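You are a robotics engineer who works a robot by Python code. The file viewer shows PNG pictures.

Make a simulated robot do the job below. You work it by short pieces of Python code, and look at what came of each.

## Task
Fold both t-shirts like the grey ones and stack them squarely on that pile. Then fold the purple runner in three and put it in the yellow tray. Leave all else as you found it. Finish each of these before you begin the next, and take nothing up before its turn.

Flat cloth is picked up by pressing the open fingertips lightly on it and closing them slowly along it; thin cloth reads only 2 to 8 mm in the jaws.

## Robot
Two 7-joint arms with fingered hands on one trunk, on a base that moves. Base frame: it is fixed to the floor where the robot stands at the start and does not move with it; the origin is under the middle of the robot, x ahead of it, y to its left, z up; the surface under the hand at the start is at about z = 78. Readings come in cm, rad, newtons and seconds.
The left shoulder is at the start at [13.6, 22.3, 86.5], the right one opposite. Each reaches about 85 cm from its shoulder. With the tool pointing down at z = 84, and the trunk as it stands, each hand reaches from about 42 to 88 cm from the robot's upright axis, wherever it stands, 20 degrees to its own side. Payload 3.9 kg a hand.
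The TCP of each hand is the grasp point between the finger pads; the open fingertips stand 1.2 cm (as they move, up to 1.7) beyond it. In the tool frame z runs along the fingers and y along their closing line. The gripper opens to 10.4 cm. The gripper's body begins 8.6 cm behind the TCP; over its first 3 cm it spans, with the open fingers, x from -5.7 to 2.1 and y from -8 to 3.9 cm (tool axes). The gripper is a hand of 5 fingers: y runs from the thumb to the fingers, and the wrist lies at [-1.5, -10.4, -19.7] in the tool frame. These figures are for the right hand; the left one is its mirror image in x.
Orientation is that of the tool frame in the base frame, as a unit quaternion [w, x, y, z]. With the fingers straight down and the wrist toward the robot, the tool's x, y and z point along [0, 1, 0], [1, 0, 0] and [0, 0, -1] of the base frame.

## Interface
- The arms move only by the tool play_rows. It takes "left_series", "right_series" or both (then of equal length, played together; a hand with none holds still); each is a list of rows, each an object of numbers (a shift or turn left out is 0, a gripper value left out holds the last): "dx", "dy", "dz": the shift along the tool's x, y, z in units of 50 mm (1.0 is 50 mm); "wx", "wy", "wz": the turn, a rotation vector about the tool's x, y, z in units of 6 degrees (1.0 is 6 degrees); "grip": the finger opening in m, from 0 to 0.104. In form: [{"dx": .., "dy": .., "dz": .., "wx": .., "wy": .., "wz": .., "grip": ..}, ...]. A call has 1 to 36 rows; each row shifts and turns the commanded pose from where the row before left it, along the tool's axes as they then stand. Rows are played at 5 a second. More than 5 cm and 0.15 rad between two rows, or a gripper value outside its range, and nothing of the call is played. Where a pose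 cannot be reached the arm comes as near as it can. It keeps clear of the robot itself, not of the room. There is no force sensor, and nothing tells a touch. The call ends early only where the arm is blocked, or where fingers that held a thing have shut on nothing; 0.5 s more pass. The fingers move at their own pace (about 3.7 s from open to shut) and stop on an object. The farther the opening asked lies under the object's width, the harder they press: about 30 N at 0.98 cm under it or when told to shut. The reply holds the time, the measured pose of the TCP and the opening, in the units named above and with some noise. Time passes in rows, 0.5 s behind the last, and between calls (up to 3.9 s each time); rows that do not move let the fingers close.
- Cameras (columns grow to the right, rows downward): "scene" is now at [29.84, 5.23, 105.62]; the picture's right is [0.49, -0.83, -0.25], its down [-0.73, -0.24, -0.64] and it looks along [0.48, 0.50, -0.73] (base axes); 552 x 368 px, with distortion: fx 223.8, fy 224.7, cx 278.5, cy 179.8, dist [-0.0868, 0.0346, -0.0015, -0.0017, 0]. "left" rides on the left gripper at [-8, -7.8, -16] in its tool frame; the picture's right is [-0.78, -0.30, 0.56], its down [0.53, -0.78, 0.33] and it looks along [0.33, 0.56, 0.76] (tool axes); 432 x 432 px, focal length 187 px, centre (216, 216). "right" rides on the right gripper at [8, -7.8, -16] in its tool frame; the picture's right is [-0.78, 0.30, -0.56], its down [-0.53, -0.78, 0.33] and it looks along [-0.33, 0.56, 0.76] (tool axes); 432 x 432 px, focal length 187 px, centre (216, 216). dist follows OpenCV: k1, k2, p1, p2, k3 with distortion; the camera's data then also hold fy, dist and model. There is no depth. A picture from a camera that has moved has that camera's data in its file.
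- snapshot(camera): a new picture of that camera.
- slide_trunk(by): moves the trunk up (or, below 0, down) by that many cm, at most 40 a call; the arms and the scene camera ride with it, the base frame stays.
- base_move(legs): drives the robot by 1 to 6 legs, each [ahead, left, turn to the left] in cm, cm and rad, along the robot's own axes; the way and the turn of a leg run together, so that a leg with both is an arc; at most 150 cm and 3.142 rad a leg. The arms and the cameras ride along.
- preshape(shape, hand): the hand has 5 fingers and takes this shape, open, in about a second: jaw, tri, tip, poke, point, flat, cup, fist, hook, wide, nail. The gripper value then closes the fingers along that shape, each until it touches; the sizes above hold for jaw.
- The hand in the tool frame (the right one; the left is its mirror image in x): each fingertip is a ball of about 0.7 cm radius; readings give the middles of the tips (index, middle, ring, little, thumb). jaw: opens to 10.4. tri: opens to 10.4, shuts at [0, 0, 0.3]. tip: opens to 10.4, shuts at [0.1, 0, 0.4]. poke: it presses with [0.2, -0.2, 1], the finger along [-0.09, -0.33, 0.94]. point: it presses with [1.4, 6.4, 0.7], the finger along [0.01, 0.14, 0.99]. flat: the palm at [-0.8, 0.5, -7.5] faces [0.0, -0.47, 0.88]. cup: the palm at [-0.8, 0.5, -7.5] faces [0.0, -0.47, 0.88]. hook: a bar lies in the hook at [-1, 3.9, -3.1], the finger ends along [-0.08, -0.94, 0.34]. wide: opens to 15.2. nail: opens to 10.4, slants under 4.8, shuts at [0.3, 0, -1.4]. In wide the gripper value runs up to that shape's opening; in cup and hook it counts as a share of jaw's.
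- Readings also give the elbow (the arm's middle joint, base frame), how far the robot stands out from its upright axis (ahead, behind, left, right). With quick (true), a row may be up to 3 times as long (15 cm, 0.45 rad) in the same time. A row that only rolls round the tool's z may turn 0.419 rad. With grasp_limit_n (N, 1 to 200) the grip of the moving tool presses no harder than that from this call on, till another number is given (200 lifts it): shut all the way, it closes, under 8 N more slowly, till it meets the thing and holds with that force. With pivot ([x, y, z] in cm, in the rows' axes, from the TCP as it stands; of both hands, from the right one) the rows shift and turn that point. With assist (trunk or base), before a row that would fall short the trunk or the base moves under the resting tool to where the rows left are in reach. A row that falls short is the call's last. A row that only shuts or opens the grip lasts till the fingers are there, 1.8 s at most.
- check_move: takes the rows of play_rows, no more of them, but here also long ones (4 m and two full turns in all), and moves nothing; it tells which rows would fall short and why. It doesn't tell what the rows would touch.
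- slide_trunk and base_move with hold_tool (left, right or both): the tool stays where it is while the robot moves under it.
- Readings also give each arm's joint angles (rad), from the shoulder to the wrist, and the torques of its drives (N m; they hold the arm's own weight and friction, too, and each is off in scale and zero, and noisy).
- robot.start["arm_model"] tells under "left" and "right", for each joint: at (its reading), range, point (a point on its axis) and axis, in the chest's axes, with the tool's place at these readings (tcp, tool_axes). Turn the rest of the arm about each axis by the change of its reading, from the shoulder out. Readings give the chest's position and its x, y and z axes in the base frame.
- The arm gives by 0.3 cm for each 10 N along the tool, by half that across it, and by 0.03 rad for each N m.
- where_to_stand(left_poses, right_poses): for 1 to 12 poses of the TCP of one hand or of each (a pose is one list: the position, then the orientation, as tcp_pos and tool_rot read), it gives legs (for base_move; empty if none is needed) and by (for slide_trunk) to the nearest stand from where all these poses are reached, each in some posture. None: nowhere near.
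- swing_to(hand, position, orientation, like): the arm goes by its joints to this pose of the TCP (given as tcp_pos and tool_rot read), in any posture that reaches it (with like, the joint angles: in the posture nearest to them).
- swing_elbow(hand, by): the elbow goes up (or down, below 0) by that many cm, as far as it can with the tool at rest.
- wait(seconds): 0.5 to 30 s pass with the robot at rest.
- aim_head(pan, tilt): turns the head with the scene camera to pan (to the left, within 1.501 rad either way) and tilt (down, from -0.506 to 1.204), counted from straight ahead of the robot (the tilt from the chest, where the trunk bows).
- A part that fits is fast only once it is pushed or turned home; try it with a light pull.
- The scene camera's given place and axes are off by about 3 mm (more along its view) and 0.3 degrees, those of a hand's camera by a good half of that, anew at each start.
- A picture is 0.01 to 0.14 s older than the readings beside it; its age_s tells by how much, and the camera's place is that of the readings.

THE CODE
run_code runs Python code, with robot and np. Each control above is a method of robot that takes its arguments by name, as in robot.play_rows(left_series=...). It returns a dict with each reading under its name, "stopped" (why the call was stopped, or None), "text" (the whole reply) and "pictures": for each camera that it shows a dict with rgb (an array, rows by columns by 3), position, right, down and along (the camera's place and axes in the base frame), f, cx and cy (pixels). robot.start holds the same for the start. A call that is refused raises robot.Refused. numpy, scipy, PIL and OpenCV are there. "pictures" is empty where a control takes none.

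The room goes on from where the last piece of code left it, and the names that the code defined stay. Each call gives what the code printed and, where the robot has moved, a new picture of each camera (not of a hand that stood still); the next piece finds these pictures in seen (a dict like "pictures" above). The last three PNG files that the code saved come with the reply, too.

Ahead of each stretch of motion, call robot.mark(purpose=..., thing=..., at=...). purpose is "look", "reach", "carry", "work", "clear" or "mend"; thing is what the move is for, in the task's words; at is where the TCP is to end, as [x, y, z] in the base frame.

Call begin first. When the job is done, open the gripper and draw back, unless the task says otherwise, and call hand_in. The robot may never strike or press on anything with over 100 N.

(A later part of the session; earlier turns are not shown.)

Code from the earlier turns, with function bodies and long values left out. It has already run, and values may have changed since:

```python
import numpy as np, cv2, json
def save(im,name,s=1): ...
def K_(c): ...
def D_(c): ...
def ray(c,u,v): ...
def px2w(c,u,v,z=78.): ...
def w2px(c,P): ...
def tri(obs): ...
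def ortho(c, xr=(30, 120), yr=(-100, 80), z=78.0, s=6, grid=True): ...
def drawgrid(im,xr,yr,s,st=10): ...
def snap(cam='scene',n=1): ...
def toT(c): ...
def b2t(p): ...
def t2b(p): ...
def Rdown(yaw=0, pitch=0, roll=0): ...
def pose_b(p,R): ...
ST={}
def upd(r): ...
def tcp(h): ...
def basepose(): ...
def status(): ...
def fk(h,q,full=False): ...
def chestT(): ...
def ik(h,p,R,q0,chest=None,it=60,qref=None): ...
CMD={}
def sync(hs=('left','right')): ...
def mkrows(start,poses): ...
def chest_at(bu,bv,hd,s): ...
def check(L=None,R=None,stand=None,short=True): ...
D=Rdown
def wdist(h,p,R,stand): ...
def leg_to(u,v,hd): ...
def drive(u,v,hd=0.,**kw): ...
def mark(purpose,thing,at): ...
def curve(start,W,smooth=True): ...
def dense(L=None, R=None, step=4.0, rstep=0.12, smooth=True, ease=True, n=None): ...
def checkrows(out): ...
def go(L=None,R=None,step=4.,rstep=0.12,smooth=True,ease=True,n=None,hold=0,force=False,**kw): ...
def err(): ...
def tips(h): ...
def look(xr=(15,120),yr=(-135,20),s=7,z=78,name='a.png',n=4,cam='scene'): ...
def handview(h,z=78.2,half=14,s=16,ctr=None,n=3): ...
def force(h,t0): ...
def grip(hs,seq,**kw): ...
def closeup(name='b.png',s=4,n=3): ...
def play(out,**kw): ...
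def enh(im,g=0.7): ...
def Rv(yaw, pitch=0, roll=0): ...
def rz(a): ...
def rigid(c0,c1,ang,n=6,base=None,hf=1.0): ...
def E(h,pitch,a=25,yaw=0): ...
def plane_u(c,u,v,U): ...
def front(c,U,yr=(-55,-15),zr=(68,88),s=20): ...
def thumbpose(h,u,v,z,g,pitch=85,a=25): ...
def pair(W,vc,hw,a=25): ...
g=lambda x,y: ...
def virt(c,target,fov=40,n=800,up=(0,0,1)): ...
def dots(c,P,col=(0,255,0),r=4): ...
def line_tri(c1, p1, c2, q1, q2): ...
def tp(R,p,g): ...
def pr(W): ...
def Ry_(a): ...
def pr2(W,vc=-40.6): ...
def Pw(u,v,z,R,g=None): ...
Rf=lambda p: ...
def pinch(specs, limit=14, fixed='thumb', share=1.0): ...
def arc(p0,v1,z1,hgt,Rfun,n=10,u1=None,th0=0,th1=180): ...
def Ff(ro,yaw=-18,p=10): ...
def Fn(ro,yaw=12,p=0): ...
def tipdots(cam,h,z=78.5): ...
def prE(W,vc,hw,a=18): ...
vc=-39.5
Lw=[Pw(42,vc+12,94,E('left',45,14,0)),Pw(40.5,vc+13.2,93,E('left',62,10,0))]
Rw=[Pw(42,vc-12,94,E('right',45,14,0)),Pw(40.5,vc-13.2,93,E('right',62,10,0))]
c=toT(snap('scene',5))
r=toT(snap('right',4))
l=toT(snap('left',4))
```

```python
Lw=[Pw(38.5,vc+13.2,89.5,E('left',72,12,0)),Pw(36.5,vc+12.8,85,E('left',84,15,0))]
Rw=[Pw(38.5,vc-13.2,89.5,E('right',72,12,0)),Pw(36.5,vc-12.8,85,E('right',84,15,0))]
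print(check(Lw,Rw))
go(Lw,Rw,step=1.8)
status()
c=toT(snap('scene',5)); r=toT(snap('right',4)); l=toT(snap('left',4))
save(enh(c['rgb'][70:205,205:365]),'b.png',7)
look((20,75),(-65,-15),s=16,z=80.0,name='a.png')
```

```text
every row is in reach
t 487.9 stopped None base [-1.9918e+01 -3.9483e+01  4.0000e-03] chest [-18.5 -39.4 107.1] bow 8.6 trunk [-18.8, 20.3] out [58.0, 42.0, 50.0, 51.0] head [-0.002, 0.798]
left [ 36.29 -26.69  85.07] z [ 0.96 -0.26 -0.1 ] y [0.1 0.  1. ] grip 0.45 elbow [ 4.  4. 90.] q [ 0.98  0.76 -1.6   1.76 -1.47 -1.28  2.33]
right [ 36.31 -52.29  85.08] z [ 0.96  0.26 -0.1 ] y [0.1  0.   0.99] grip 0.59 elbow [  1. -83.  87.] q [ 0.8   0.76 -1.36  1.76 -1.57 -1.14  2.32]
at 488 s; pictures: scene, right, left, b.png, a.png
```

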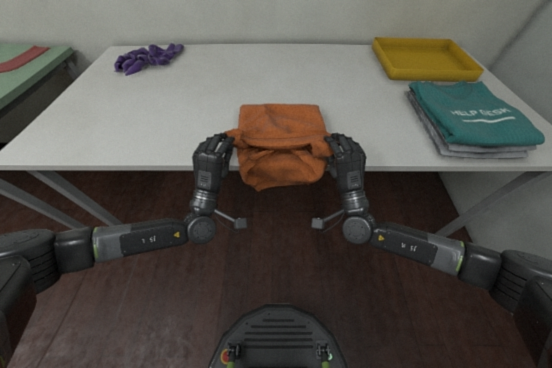

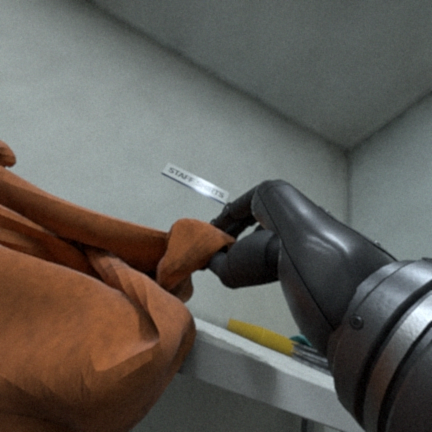

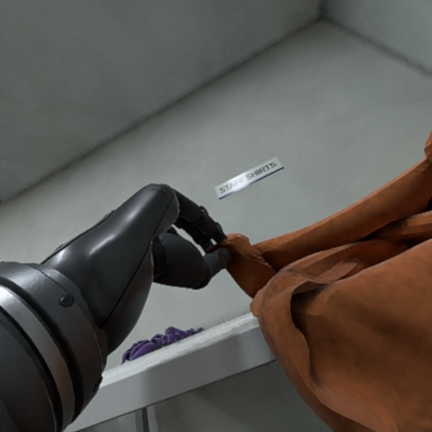

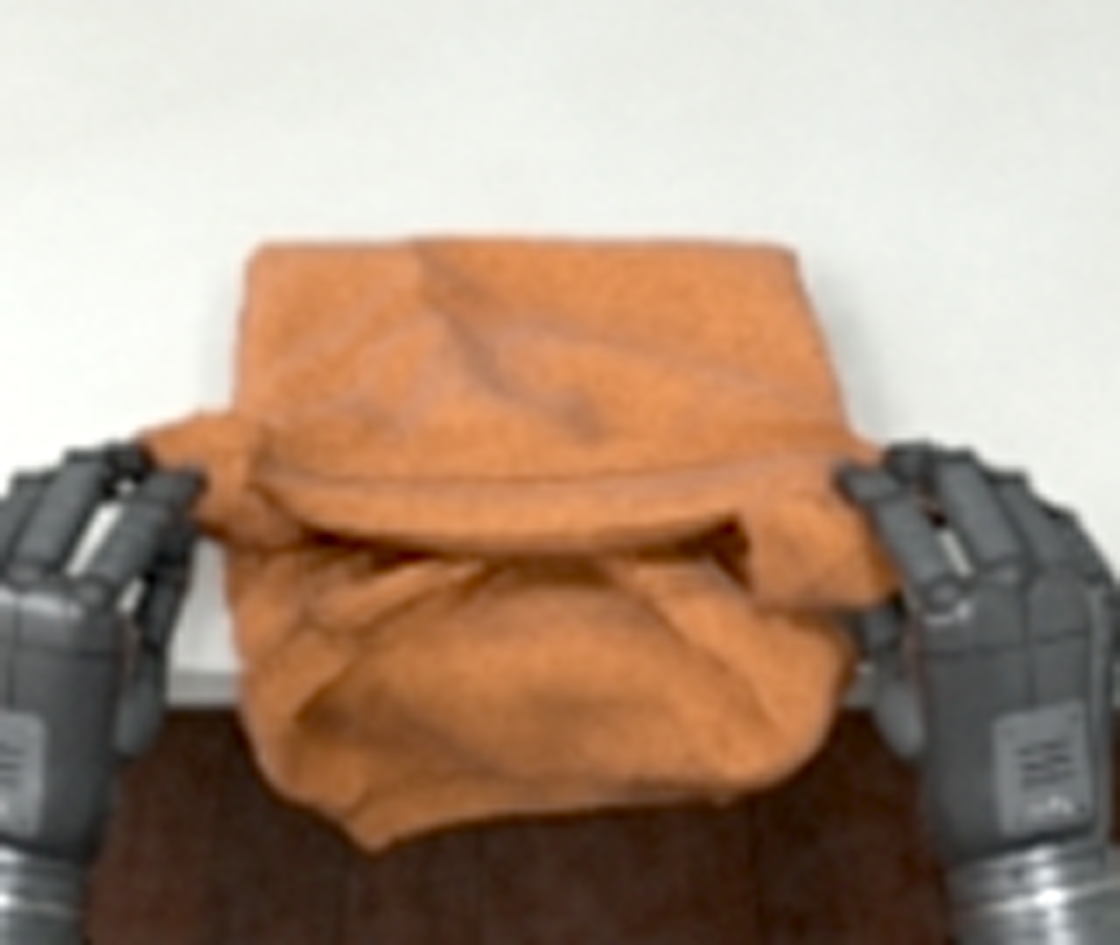

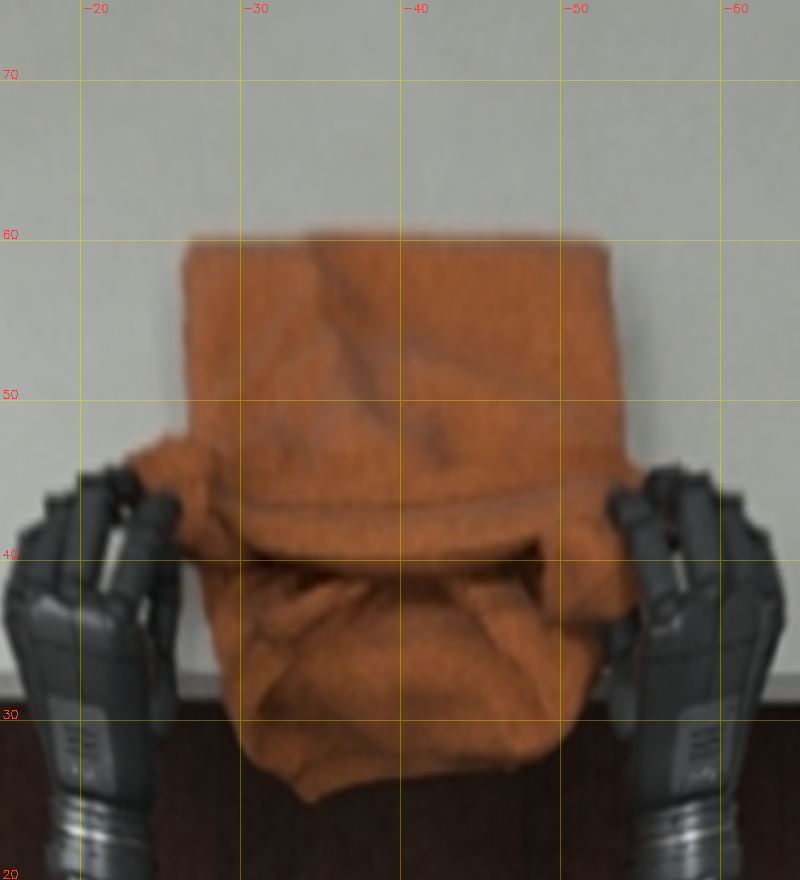

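```python
L1,R1=prE([(34.8,83.3,92)],vc,12.3,18); L2,R2=prE([(33.3,81.8,103)],vc,11.8,20)
print(check(L1+L2,R1+R2))
go(L1+L2,R1+R2,step=1.2)
status()
c=toT(snap('scene',5))
save(enh(c['rgb'][70:205,205:365]),'b.png',7)
look((20,75),(-65,-15),s=16,z=80.0,name='a.png')
```

```text
every row is in reach
t 489.9 stopped None base [-1.9918e+01 -3.9483e+01  4.0000e-03] chest [-18.4 -39.4 107.1] bow 8.5 trunk [-18.8, 20.3] out [55.0, 42.0, 47.0, 47.0] head [-0.002, 0.798]
left [ 33.09 -27.71  81.84] z [ 0.91 -0.34  0.22] y [-0.23  0.    0.97] grip 0.45 elbow [ 5.  0. 86.] q [ 0.92  0.61 -1.69  1.4  -1.84 -1.59  2.54]
right [ 33.22 -51.31  81.87] z [0.91 0.34 0.22] y [-0.23 -0.    0.97] grip 0.56 elbow [  2. -79.  84.] q [ 0.77  0.62 -1.45  1.4  -1.99 -1.46  2.59]
at 490 s; pictures: scene, right, left, b.png, a.png
```

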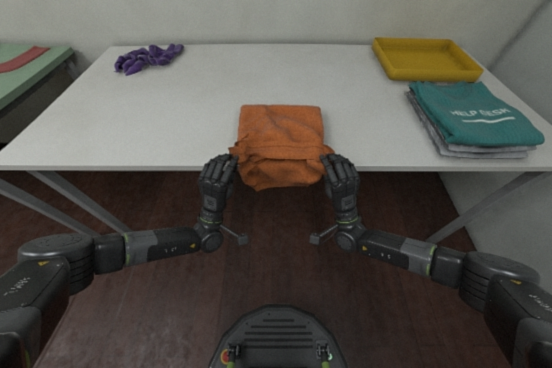

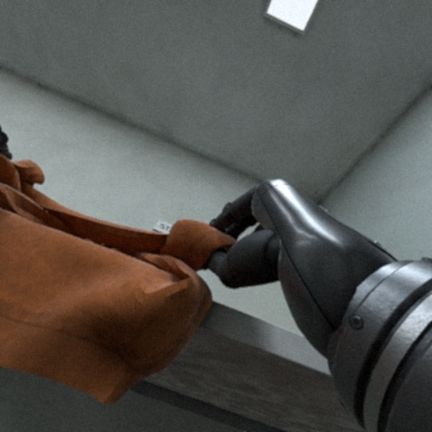

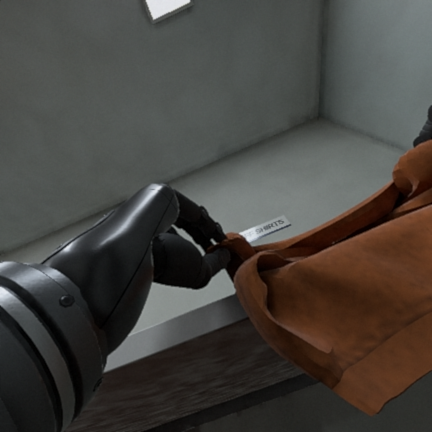

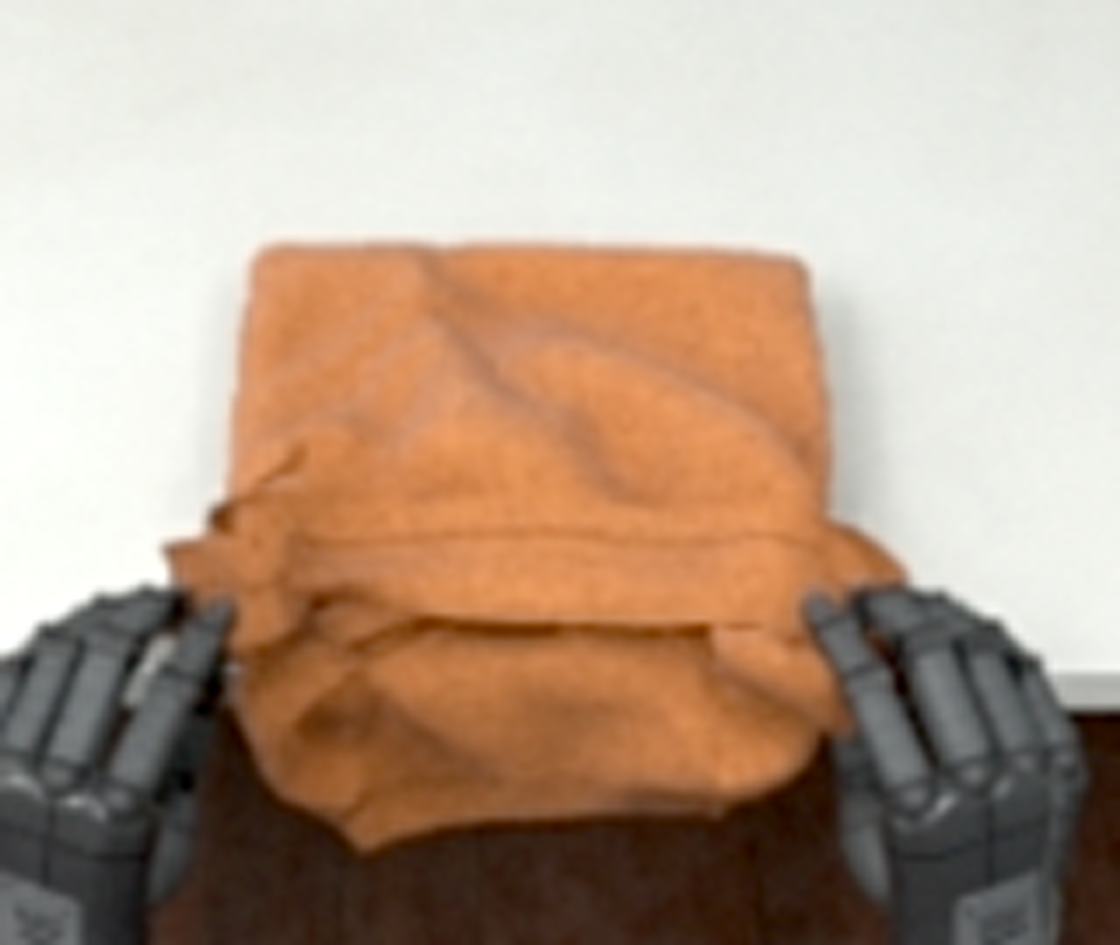

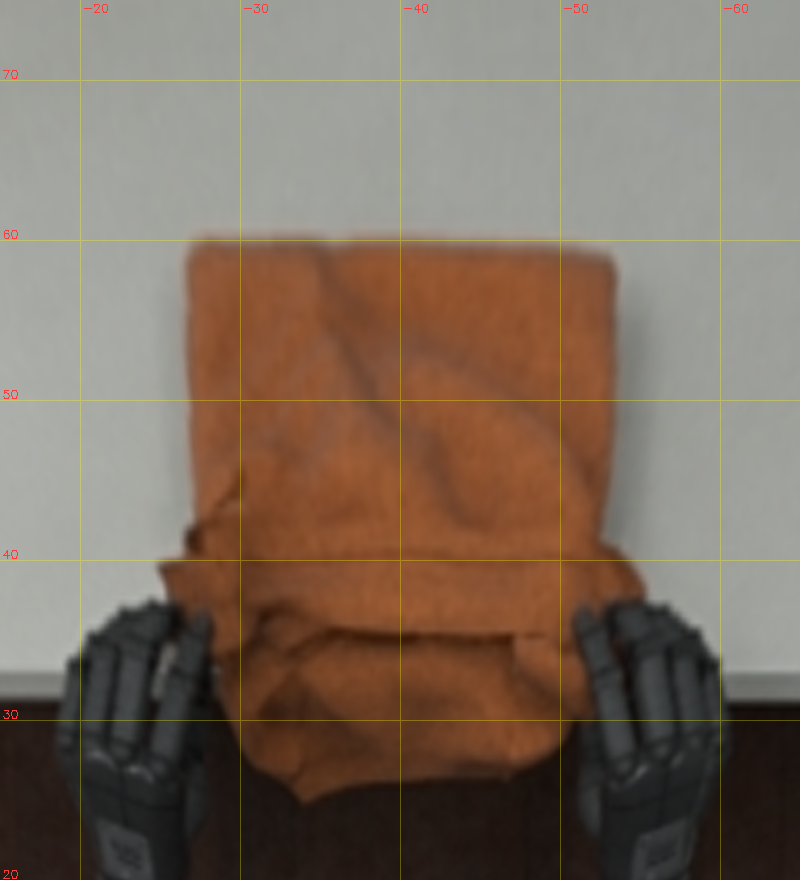

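```python
RLe=CMD['left'][1].copy(); RRe=CMD['right'][1].copy()
pl=CMD['left'][0].copy(); pr_=CMD['right'][0].copy()
mark('clear','orange t-shirt',(27,-39.5,88))
gs=[1.2,1.8,2.4,3.0]
go([(pl+RLe[:,1]*(g-0.5)/2,RLe,g) for g in gs],[(pr_+RRe[:,1]*(g-0.6)/2,RRe,g) for g in gs],n=4,ease=False,smooth=False)
pl=CMD['left'][0].copy(); pr_=CMD['right'][0].copy()
Lw=[(pl+[-4,1.8,0.2],RLe,3.4),Pw(28,vc+15,88,E('left',80,18,0),3.0),Pw(38,vc+14,94,E('left',40,15,0),2.0),Pw(50,vc+10.5,90,D(-20,6),1.5)]
Rw=[(pr_+[-4,-1.8,0.2],RRe,3.4),Pw(28,vc-15,88,E('right',80,18,0),3.0),Pw(38,vc-14,94,E('right',40,15,0),2.0),Pw(50,vc-10.5,90,D(20,6),1.5)]
print(check(Lw+[Pw(53,vc+9,79.8,D(-22,0))],Rw+[Pw(53,vc-9,79.8,D(22,0))]))
go(Lw,Rw,step=4)
status()
c=toT(snap('scene',5)); r=toT(snap('right',4)); l=toT(snap('left',4))
save(enh(c['rgb'][70:205,205:365]),'b.png',7)
look((20,75),(-65,-15),s=16,z=80.0,name='a.png')
```

```text
every row is in reach
t 496.4 stopped None base [-1.9918e+01 -3.9483e+01  4.0000e-03] chest [-18.2 -39.4 107. ] bow 8.7 trunk [-18.8, 20.3] out [75.0, 42.0, 43.0, 43.0] head [-0.002, 0.798]
left [ 49.89 -28.92  90.14] z [ 0.1  -0.03 -0.99] y [ 0.94 -0.34  0.1 ] grip 1.47 elbow [ 15.  -4. 109.] q [ 1.82  0.48 -1.67  1.25  1.3  -0.88  0.56]
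right [ 49.89 -50.15  90.12] z [ 0.1   0.03 -0.99] y [0.93 0.34 0.1 ] grip 1.68 elbow [ 15. -75. 106.] q [ 1.68  0.48 -1.43  1.26  1.16 -1.    0.5 ]
at 496 s; pictures: scene, right, left, b.png, a.png
```

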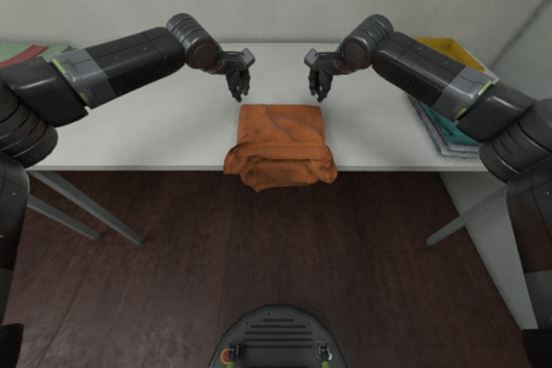

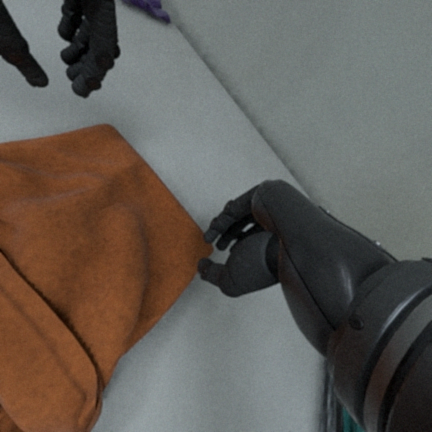

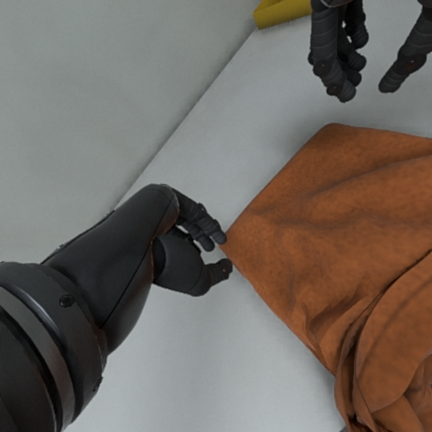

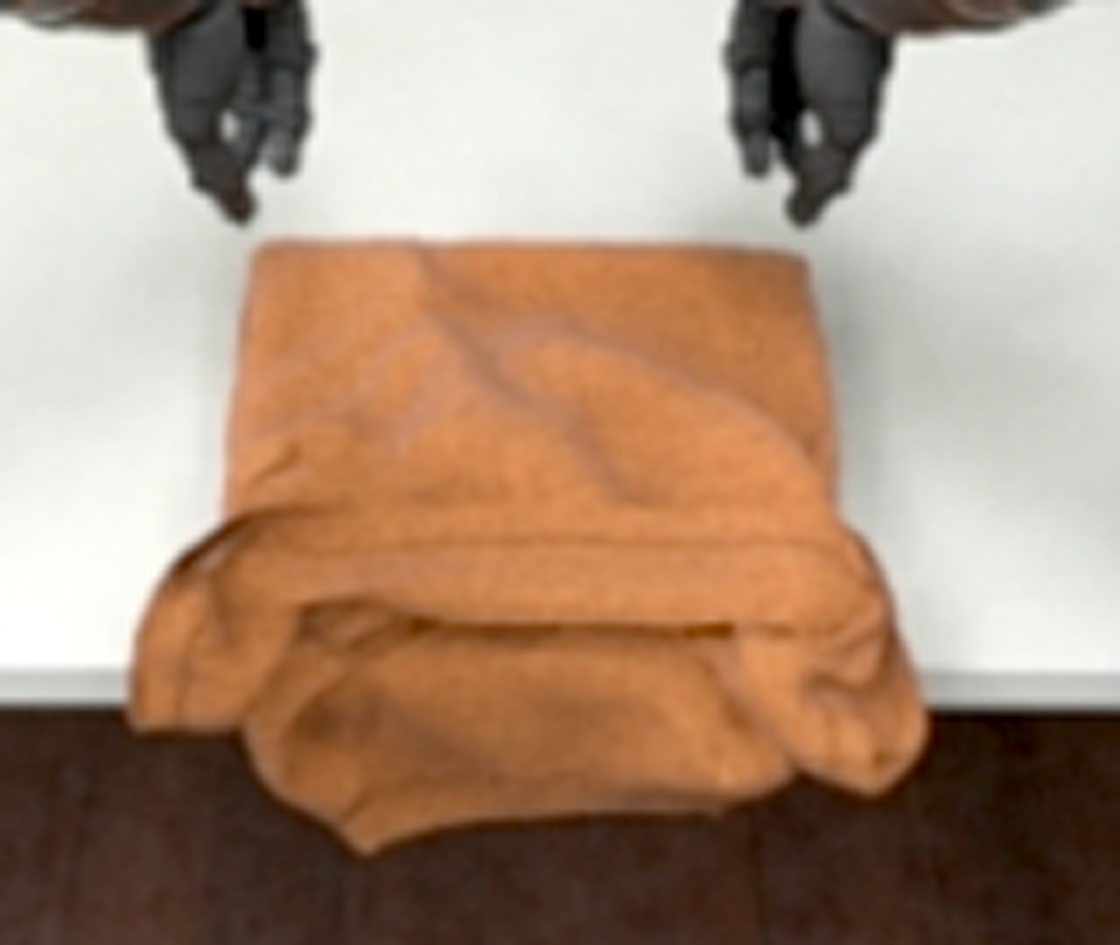

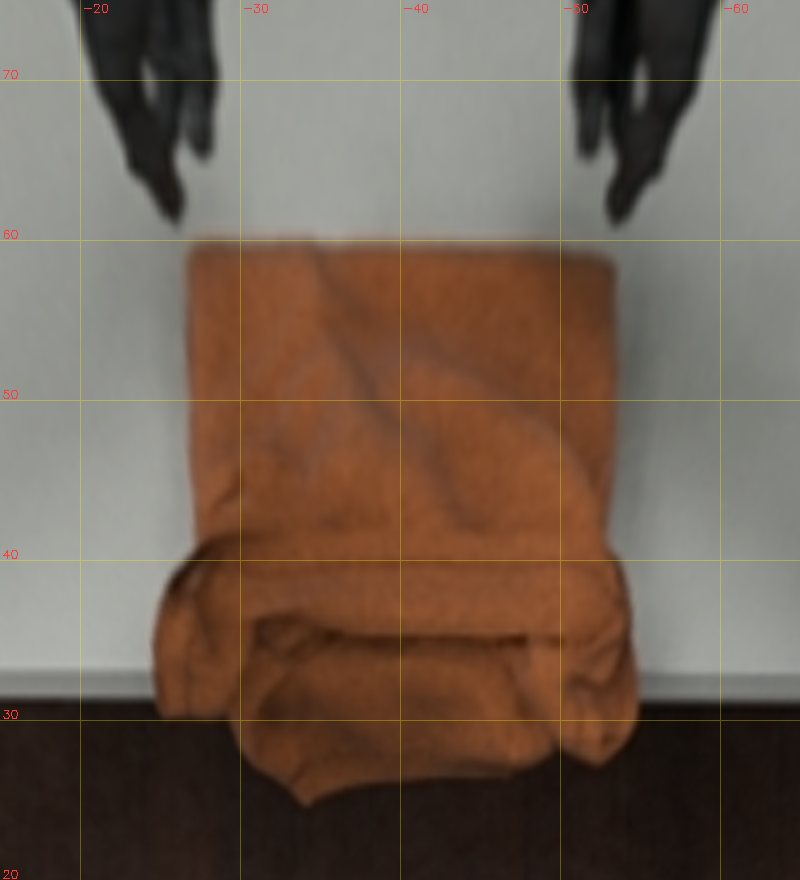

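```python
mark('work','orange t-shirt',(43,-39.9,79.8))
RL=D(-22,0); RR=D(22,0); vc=-39.9
go([Pw(54.5,vc+9.3,84,RL,1.5),Pw(55,vc+9,81,RL,1.5)],[Pw(54.5,vc-9.3,84,RR,1.5),Pw(55,vc-9,81,RR,1.5)],step=3)
go([Pw(55,vc+9,79.75,RL,1.5)],[Pw(55,vc-9,79.75,RR,1.5)],step=0.6)
err()
```

```text
left meas [ 54.88 -30.9   80.17] meas-cmd [-0.12  0.    0.42] rot 0.007 grip 1.47
right meas [ 54.94 -48.96  80.1 ] meas-cmd [-0.06 -0.06  0.35] rot 0.007 grip 1.44
at 500 s; pictures: scene, right, left
```

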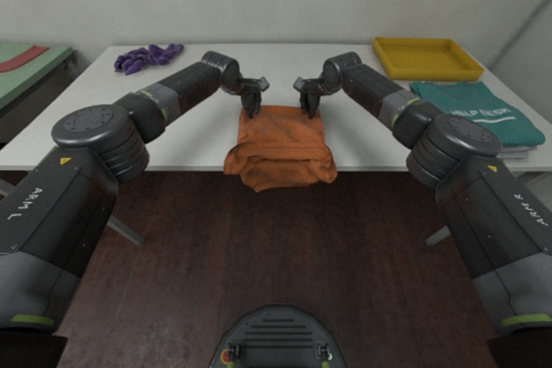

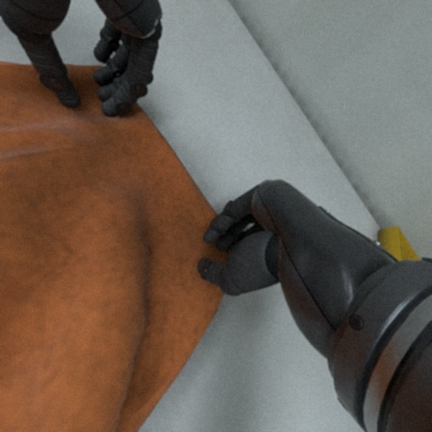

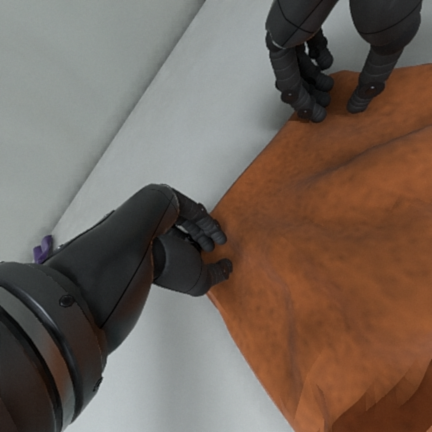

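```python
status()
go([Pw(44,vc+9,79.85,RL,1.5)],[Pw(44,vc-9,79.85,RR,1.5)],step=1.4,hold=1)
status(); err()
c=toT(snap('scene',5))
save(enh(c['rgb'][90:235,205:365]),'b.png',7)
```

```text
t 500.1 stopped None base [-1.9918e+01 -3.9483e+01  4.0000e-03] chest [-18.3 -39.4 107.1] bow 8.6 trunk [-18.8, 20.3] out [81.0, 42.0, 32.0, 34.0] head [-0.002, 0.798]
left [ 54.88 -30.9   80.17] z [ 0.01  0.   -1.  ] y [ 0.93 -0.37  0.01] grip 1.47 elbow [ 18. -13. 103.] q [ 1.62  0.17 -1.59  0.65  1.45 -0.82  0.14]
right [ 54.94 -48.96  80.1 ] z [ 0.01 -0.   -1.  ] y [0.93 0.37 0.01] grip 1.44 elbow [ 18. -66. 102.] q [ 1.56  0.19 -1.42  0.66  1.32 -0.87  0.1 ]
t 502.9 stopped None base [-1.9918e+01 -3.9483e+01  4.0000e-03] chest [-18.3 -39.4 107.1] bow 8.6 trunk [-18.8, 20.3] out [70.0, 42.0, 44.0, 44.0] head [-0.002, 0.798]
left [ 43.84 -30.86  80.11] z [ 0.01 -0.   -1.  ] y [ 0.93 -0.37  0.01] grip 1.68 elbow [ 15.  -3. 106.] q [ 1.71  0.5  -1.77  1.44  1.15 -0.84  0.76]
right [ 43.85 -48.95  80.07] z [ 0. -0. -1.] y [0.93 0.38 0.  ] grip 0.88 elbow [ 14. -77. 102.] q [ 1.54  0.54 -1.51  1.44  1.05 -0.98  0.64]
left meas [ 43.84 -30.86  80.11] meas-cmd [-0.16  0.04  0.26] rot 0.008 grip 1.68
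right meas [ 43.85 -48.95  80.07] meas-cmd [-0.15 -0.05  0.22] rot 0.005 grip 0.88
at 504 s; pictures: scene, right, left, b.png
```

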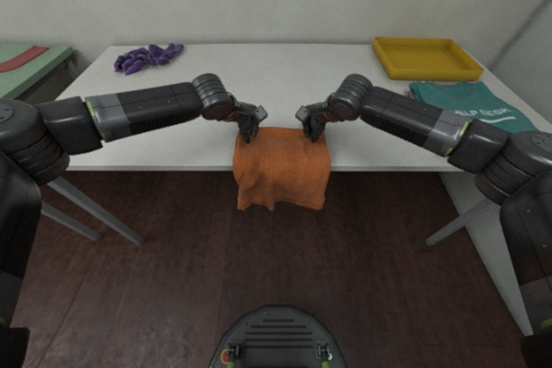

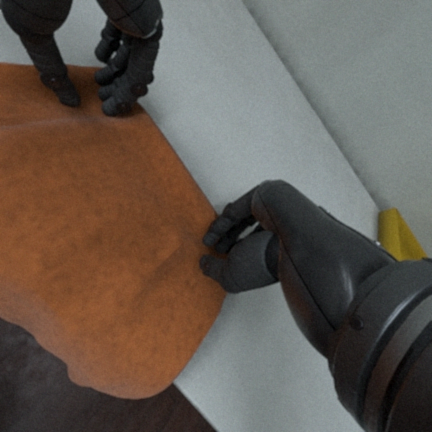

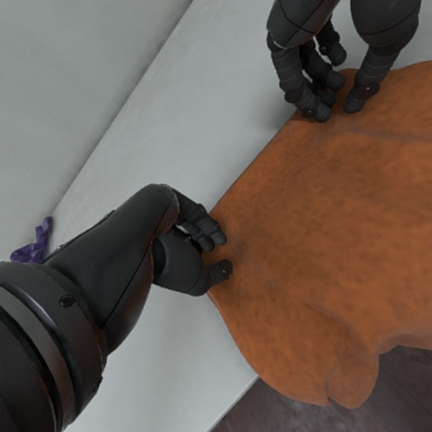

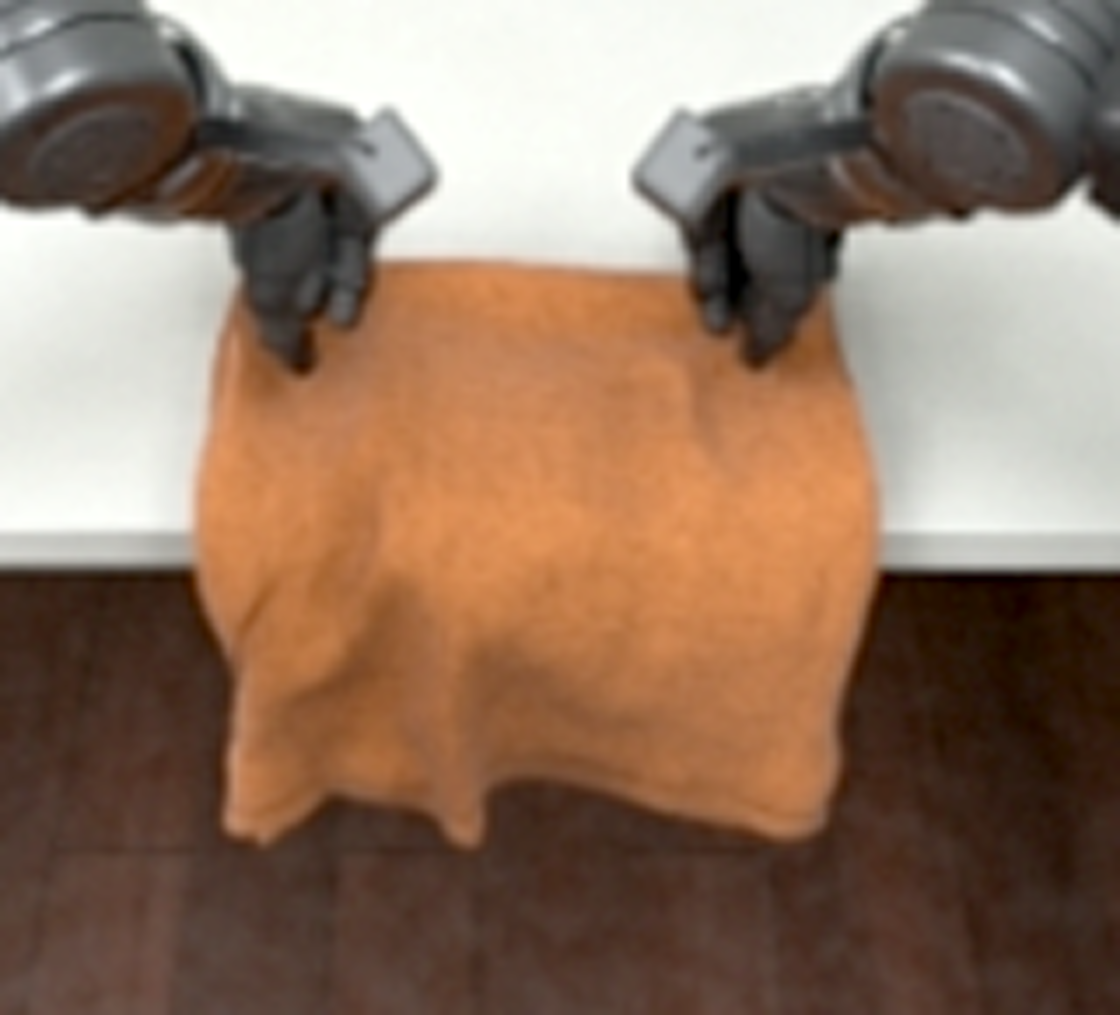

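```python
mark('work','orange t-shirt',(56,-39.9,79.8))
go([Pw(55.8,vc+9,79.85,RL,1.5)],[Pw(56.4,vc-9,79.85,RR,1.5)],step=1.4)
status(); err()
c=toT(snap('scene',5))
save(enh(c['rgb'][70:205,205:365]),'b.png',7)
look((20,75),(-65,-15),s=16,z=79.5,name='a.png')
```

```text
t 507.7 stopped None base [-1.9918e+01 -3.9483e+01  4.0000e-03] chest [-18.3 -39.4 107.1] bow 8.6 trunk [-18.8, 20.3] out [82.0, 42.0, 31.0, 30.0] head [-0.002, 0.798]
left [ 55.58 -30.87  80.05] z [ 0.  0. -1.] y [ 0.93 -0.37  0.  ] grip 1.01 elbow [ 18. -15. 103.] q [ 1.63  0.13 -1.63  0.55  1.54 -0.81  0.07]
right [ 56.27 -48.87  80.08] z [ 0. -0. -1.] y [0.93 0.38 0.  ] grip 0.8 elbow [ 18. -63. 102.] q [ 1.57  0.09 -1.39  0.45  1.38 -0.86 -0.04]
left meas [ 55.58 -30.87  80.05] meas-cmd [-0.22  0.03  0.2 ] rot 0.004 grip 1.01
right meas [ 56.27 -48.87  80.08] meas-cmd [-0.13  0.03  0.23] rot 0.004 grip 0.8
at 508 s; pictures: scene, right, left, b.png, a.png
```

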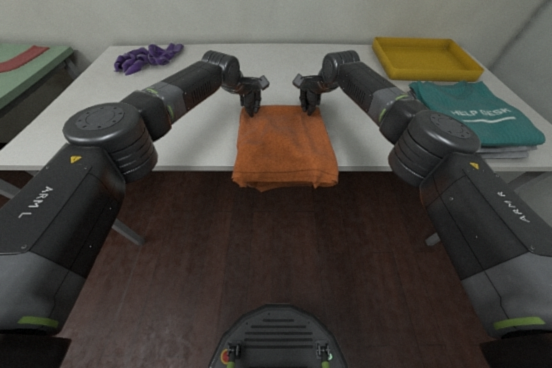

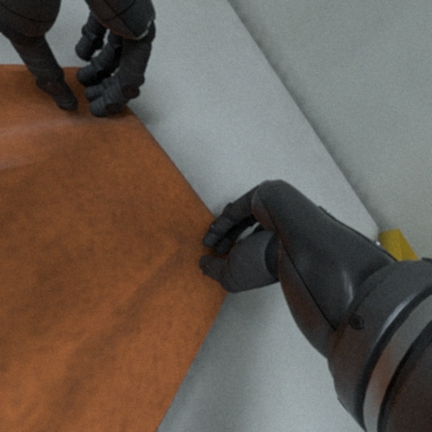

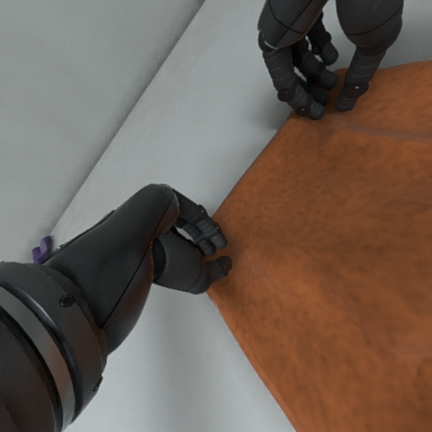

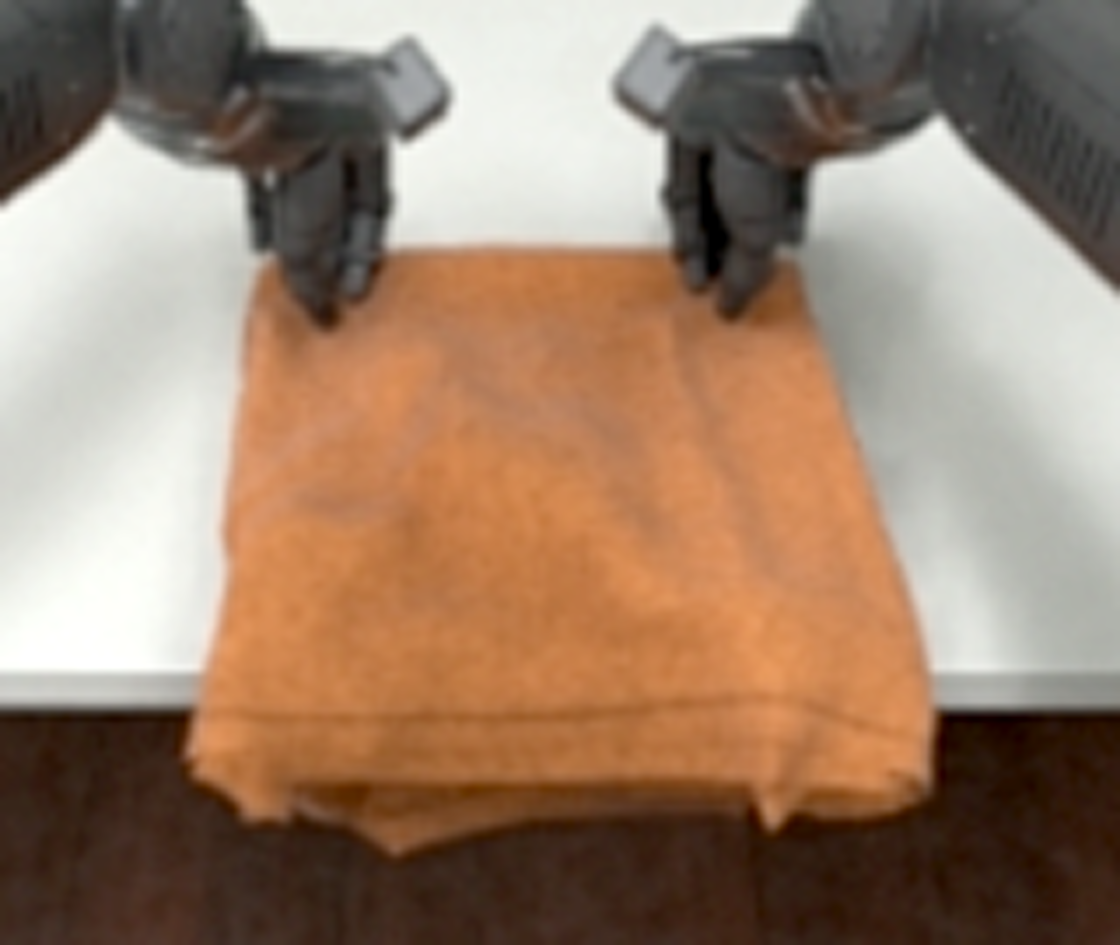

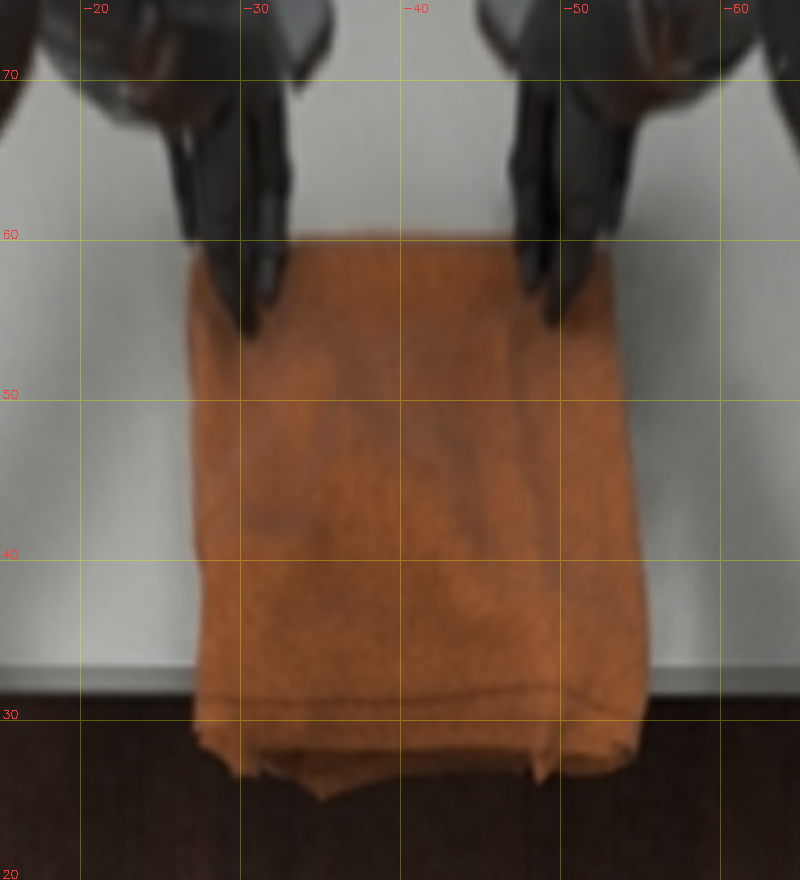

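```python
vc=-41.0; hw=9.1
print(thumbpose('left',27,vc+hw,68,10.4))
def thumbs(seq,vc,hw): 
    return ([thumbpose('left',u,vc+hw,z,g) for u,z,g in seq],[thumbpose('right',u,vc-hw,z,g) for u,z,g in seq])
Lt,Rt=thumbs([(23.5,68,10.4)],vc,hw)
Lw=[Pw(55.3,-30.8,83.5,RL,1.8),Pw(42,vc+11.5,92,E('left',30,18,0),5),Pw(26,vc+11,86,E('left',68,22,0),9)]+Lt
Rw=[Pw(56,-49,83.5,RR,1.8),Pw(42,vc-11.5,92,E('right',30,18,0),5),Pw(26,vc-11,86,E('right',68,22,0),9)]+Rt
L2,R2=thumbs([(35.3,68,10.4),(32.6,77.3,4)],vc,hw)
L3,R3=prE([(33.2,83,82),(36,94,68),(40,106,52),(41,119,42)],vc,hw,25)
print(check(Lw+L2+L3,Rw+R2+R3))
```

```text
(array([ 27.2972197 , -31.79434543,  73.99691567]), array([[ 0.42101007,  0.08715574,  0.90285901],
       [ 0.90630779,  0.        , -0.42261826],
       [-0.03683361,  0.9961947 , -0.07898993]]), 10.4)
every row is in reach
at 508 s; pictures: scene
```

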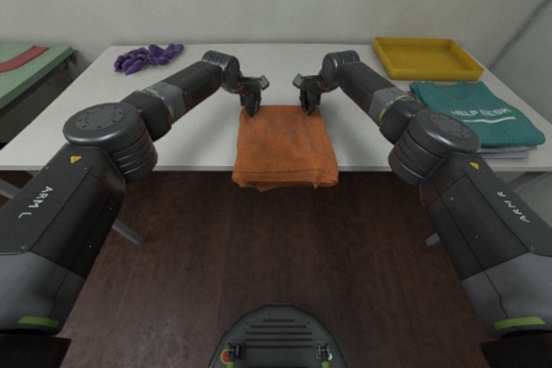

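```python
mark('reach','orange t-shirt',(33,-41,77.6))
Lt,Rt=thumbs([(24.5,69.6,10.4)],vc,hw)
Lw[-1]=Lt[0]; Rw[-1]=Rt[0]
go(Lw,Rw,step=4.2)
status()
c=toT(snap('scene',5)); r=toT(snap('right',4)); l=toT(snap('left',4))
save(enh(np.concatenate([l['rgb'],r['rgb']],1)),'b.png',2)
look((20,80),(-125,-20),s=11,z=80,name='a.png')
save(enh(c['rgb'][60:175,395:552]),'c.png',7)
```

```text
t 513.1 stopped None base [-1.9918e+01 -3.9483e+01  4.0000e-03] chest [-18.6 -39.4 107.1] bow 8.5 trunk [-18.8, 20.3] out [47.0, 42.0, 48.0, 50.0] head [-0.002, 0.798]
left [ 24.67 -31.75  75.62] z [ 0.9  -0.43 -0.08] y [0.08 0.   1.  ] grip 9.62 elbow [ 2.  2. 85.] q [ 0.83  0.66 -1.84  1.66 -1.72 -1.51  2.41]
right [ 24.75 -50.22  75.58] z [ 0.9   0.42 -0.08] y [0.09 0.   1.  ] grip 10.39 elbow [ -4. -83.  84.] q [ 0.58  0.75 -1.48  1.67 -1.92 -1.32  2.52]
at 518 s; pictures: scene, right, left, b.png, a.png, c.png
```

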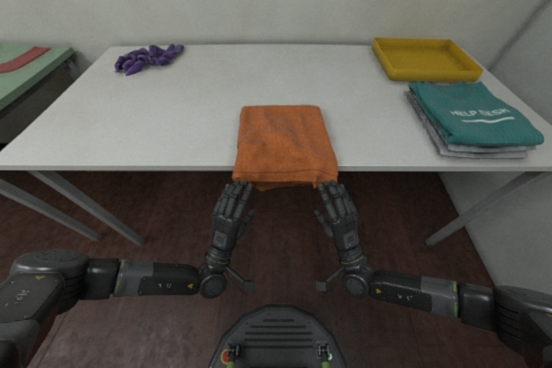

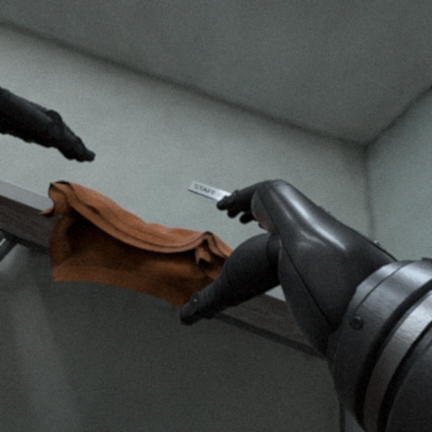

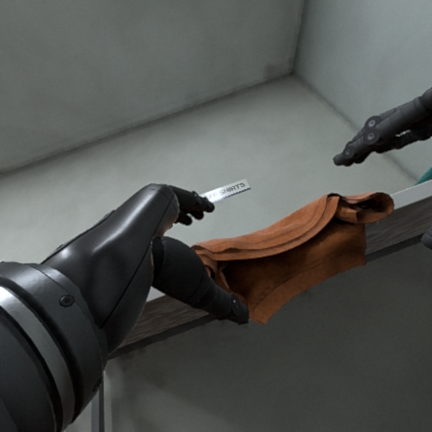

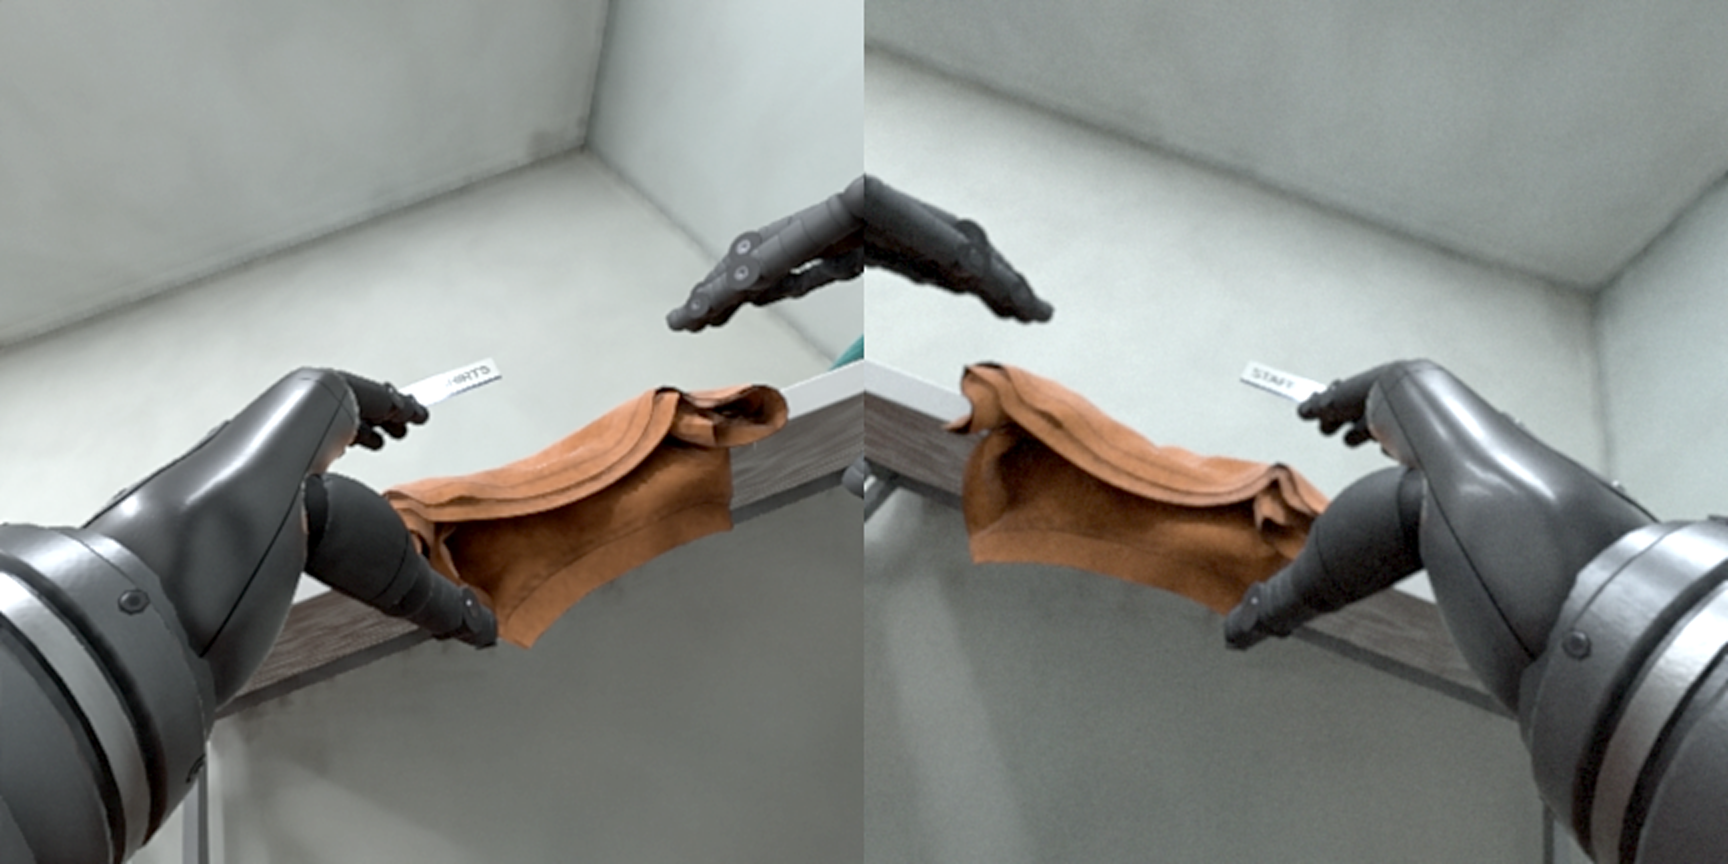

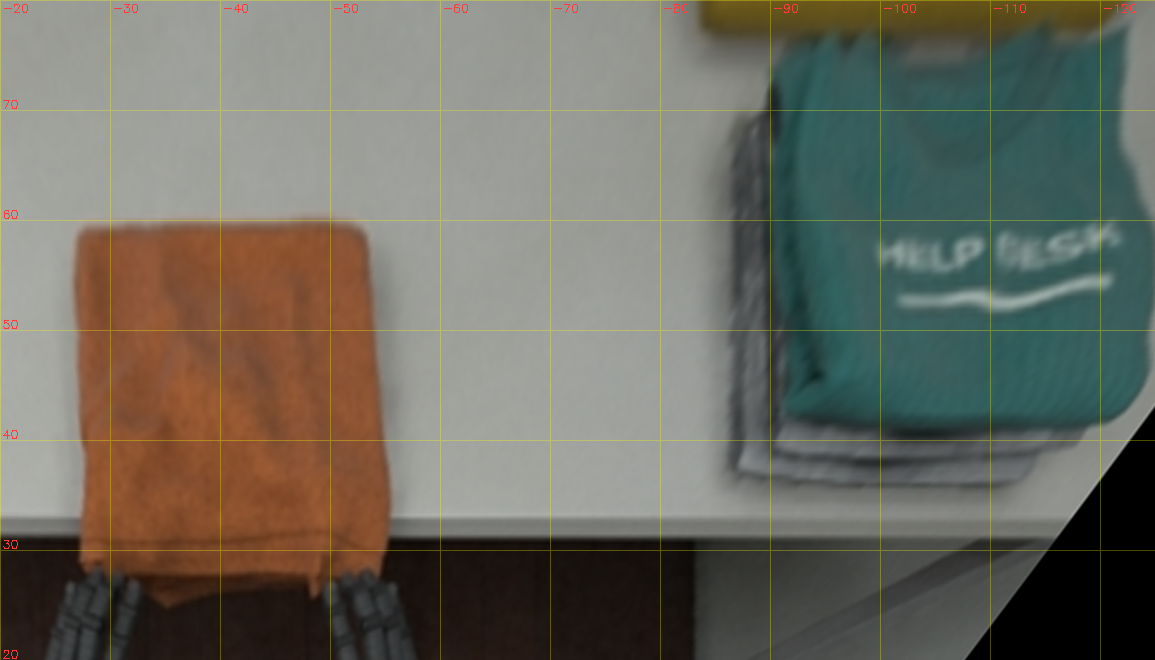

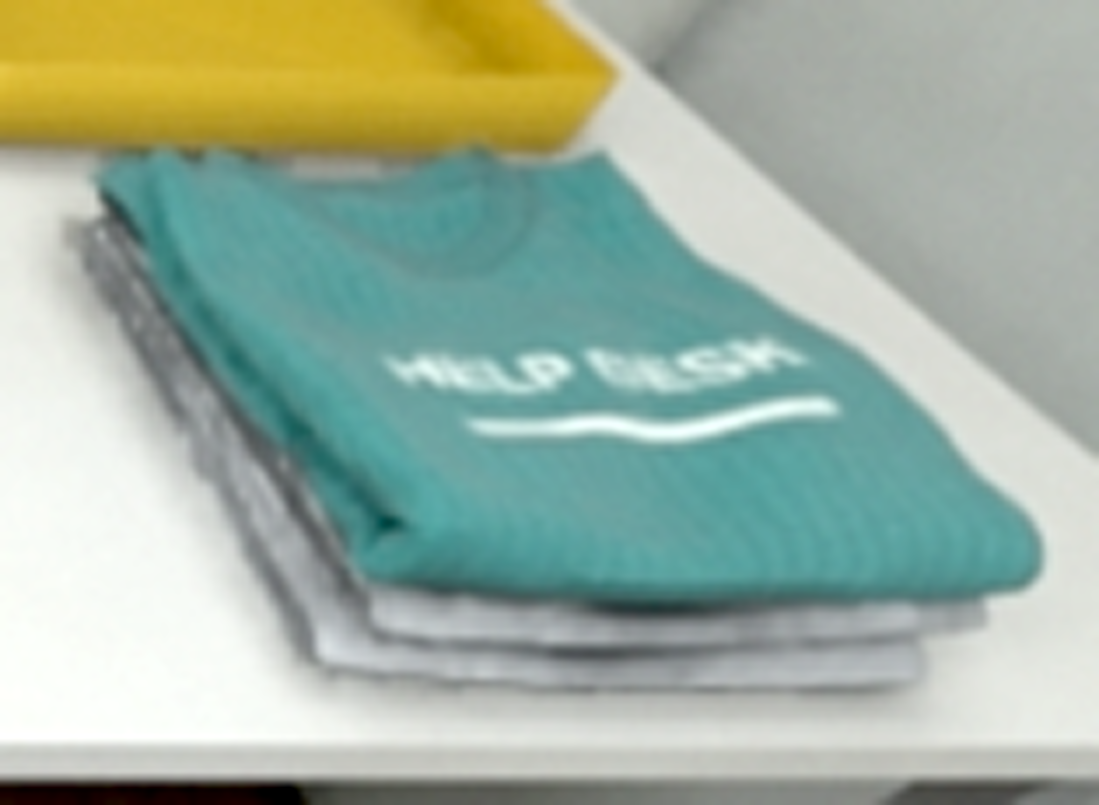

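```python
print('Ltip',tri([(l,264,323),(r,56,281)]))
print('Rtip',tri([(l,365,263),(c,315.5,189)]), plane_u(l,365,263,32.5))
print('L shoulder',tri([(r,53,222),(l,222,272)]))
print('hem L corner',tri([(r,63,182),(c,233,177)]), 'hem R', tri([(l,392,200),(c,337,181)]))
a=np.array(front(r,32,(-60,-22),(64,86),24)); b=np.array(front(l,32,(-60,-22),(64,86),24))
save(enh(np.concatenate([a,b],0),0.55),'a.png')
```

```text
Ltip (array([ 32.76775811, -33.7716814 ,  67.86652299]), [array([0.3, 0.8]), array([ 0.5, -0.7])])
Rtip (array([ 32.66375624, -49.84496835,  70.02539129]), [array([10.3, -2.2]), array([-3.1, -1.9])]) [ 32.5        -48.45750278  70.19270296]
L shoulder (array([ 29.11631017, -31.13760895,  73.99727761]), [array([ 2.2, -4. ]), array([1.7, 4.2])])
hem L corner (array([ 29.93243935, -27.51429208,  79.07898543]), [array([-1.5, -0.5]), array([ 0.5, -0.4])]) hem R (array([ 30.69993803, -55.80841674,  76.05589705]), [array([ 0.7, -0.2]), array([-0.2, -0.2])])
at 518 s; pictures: a.png
```

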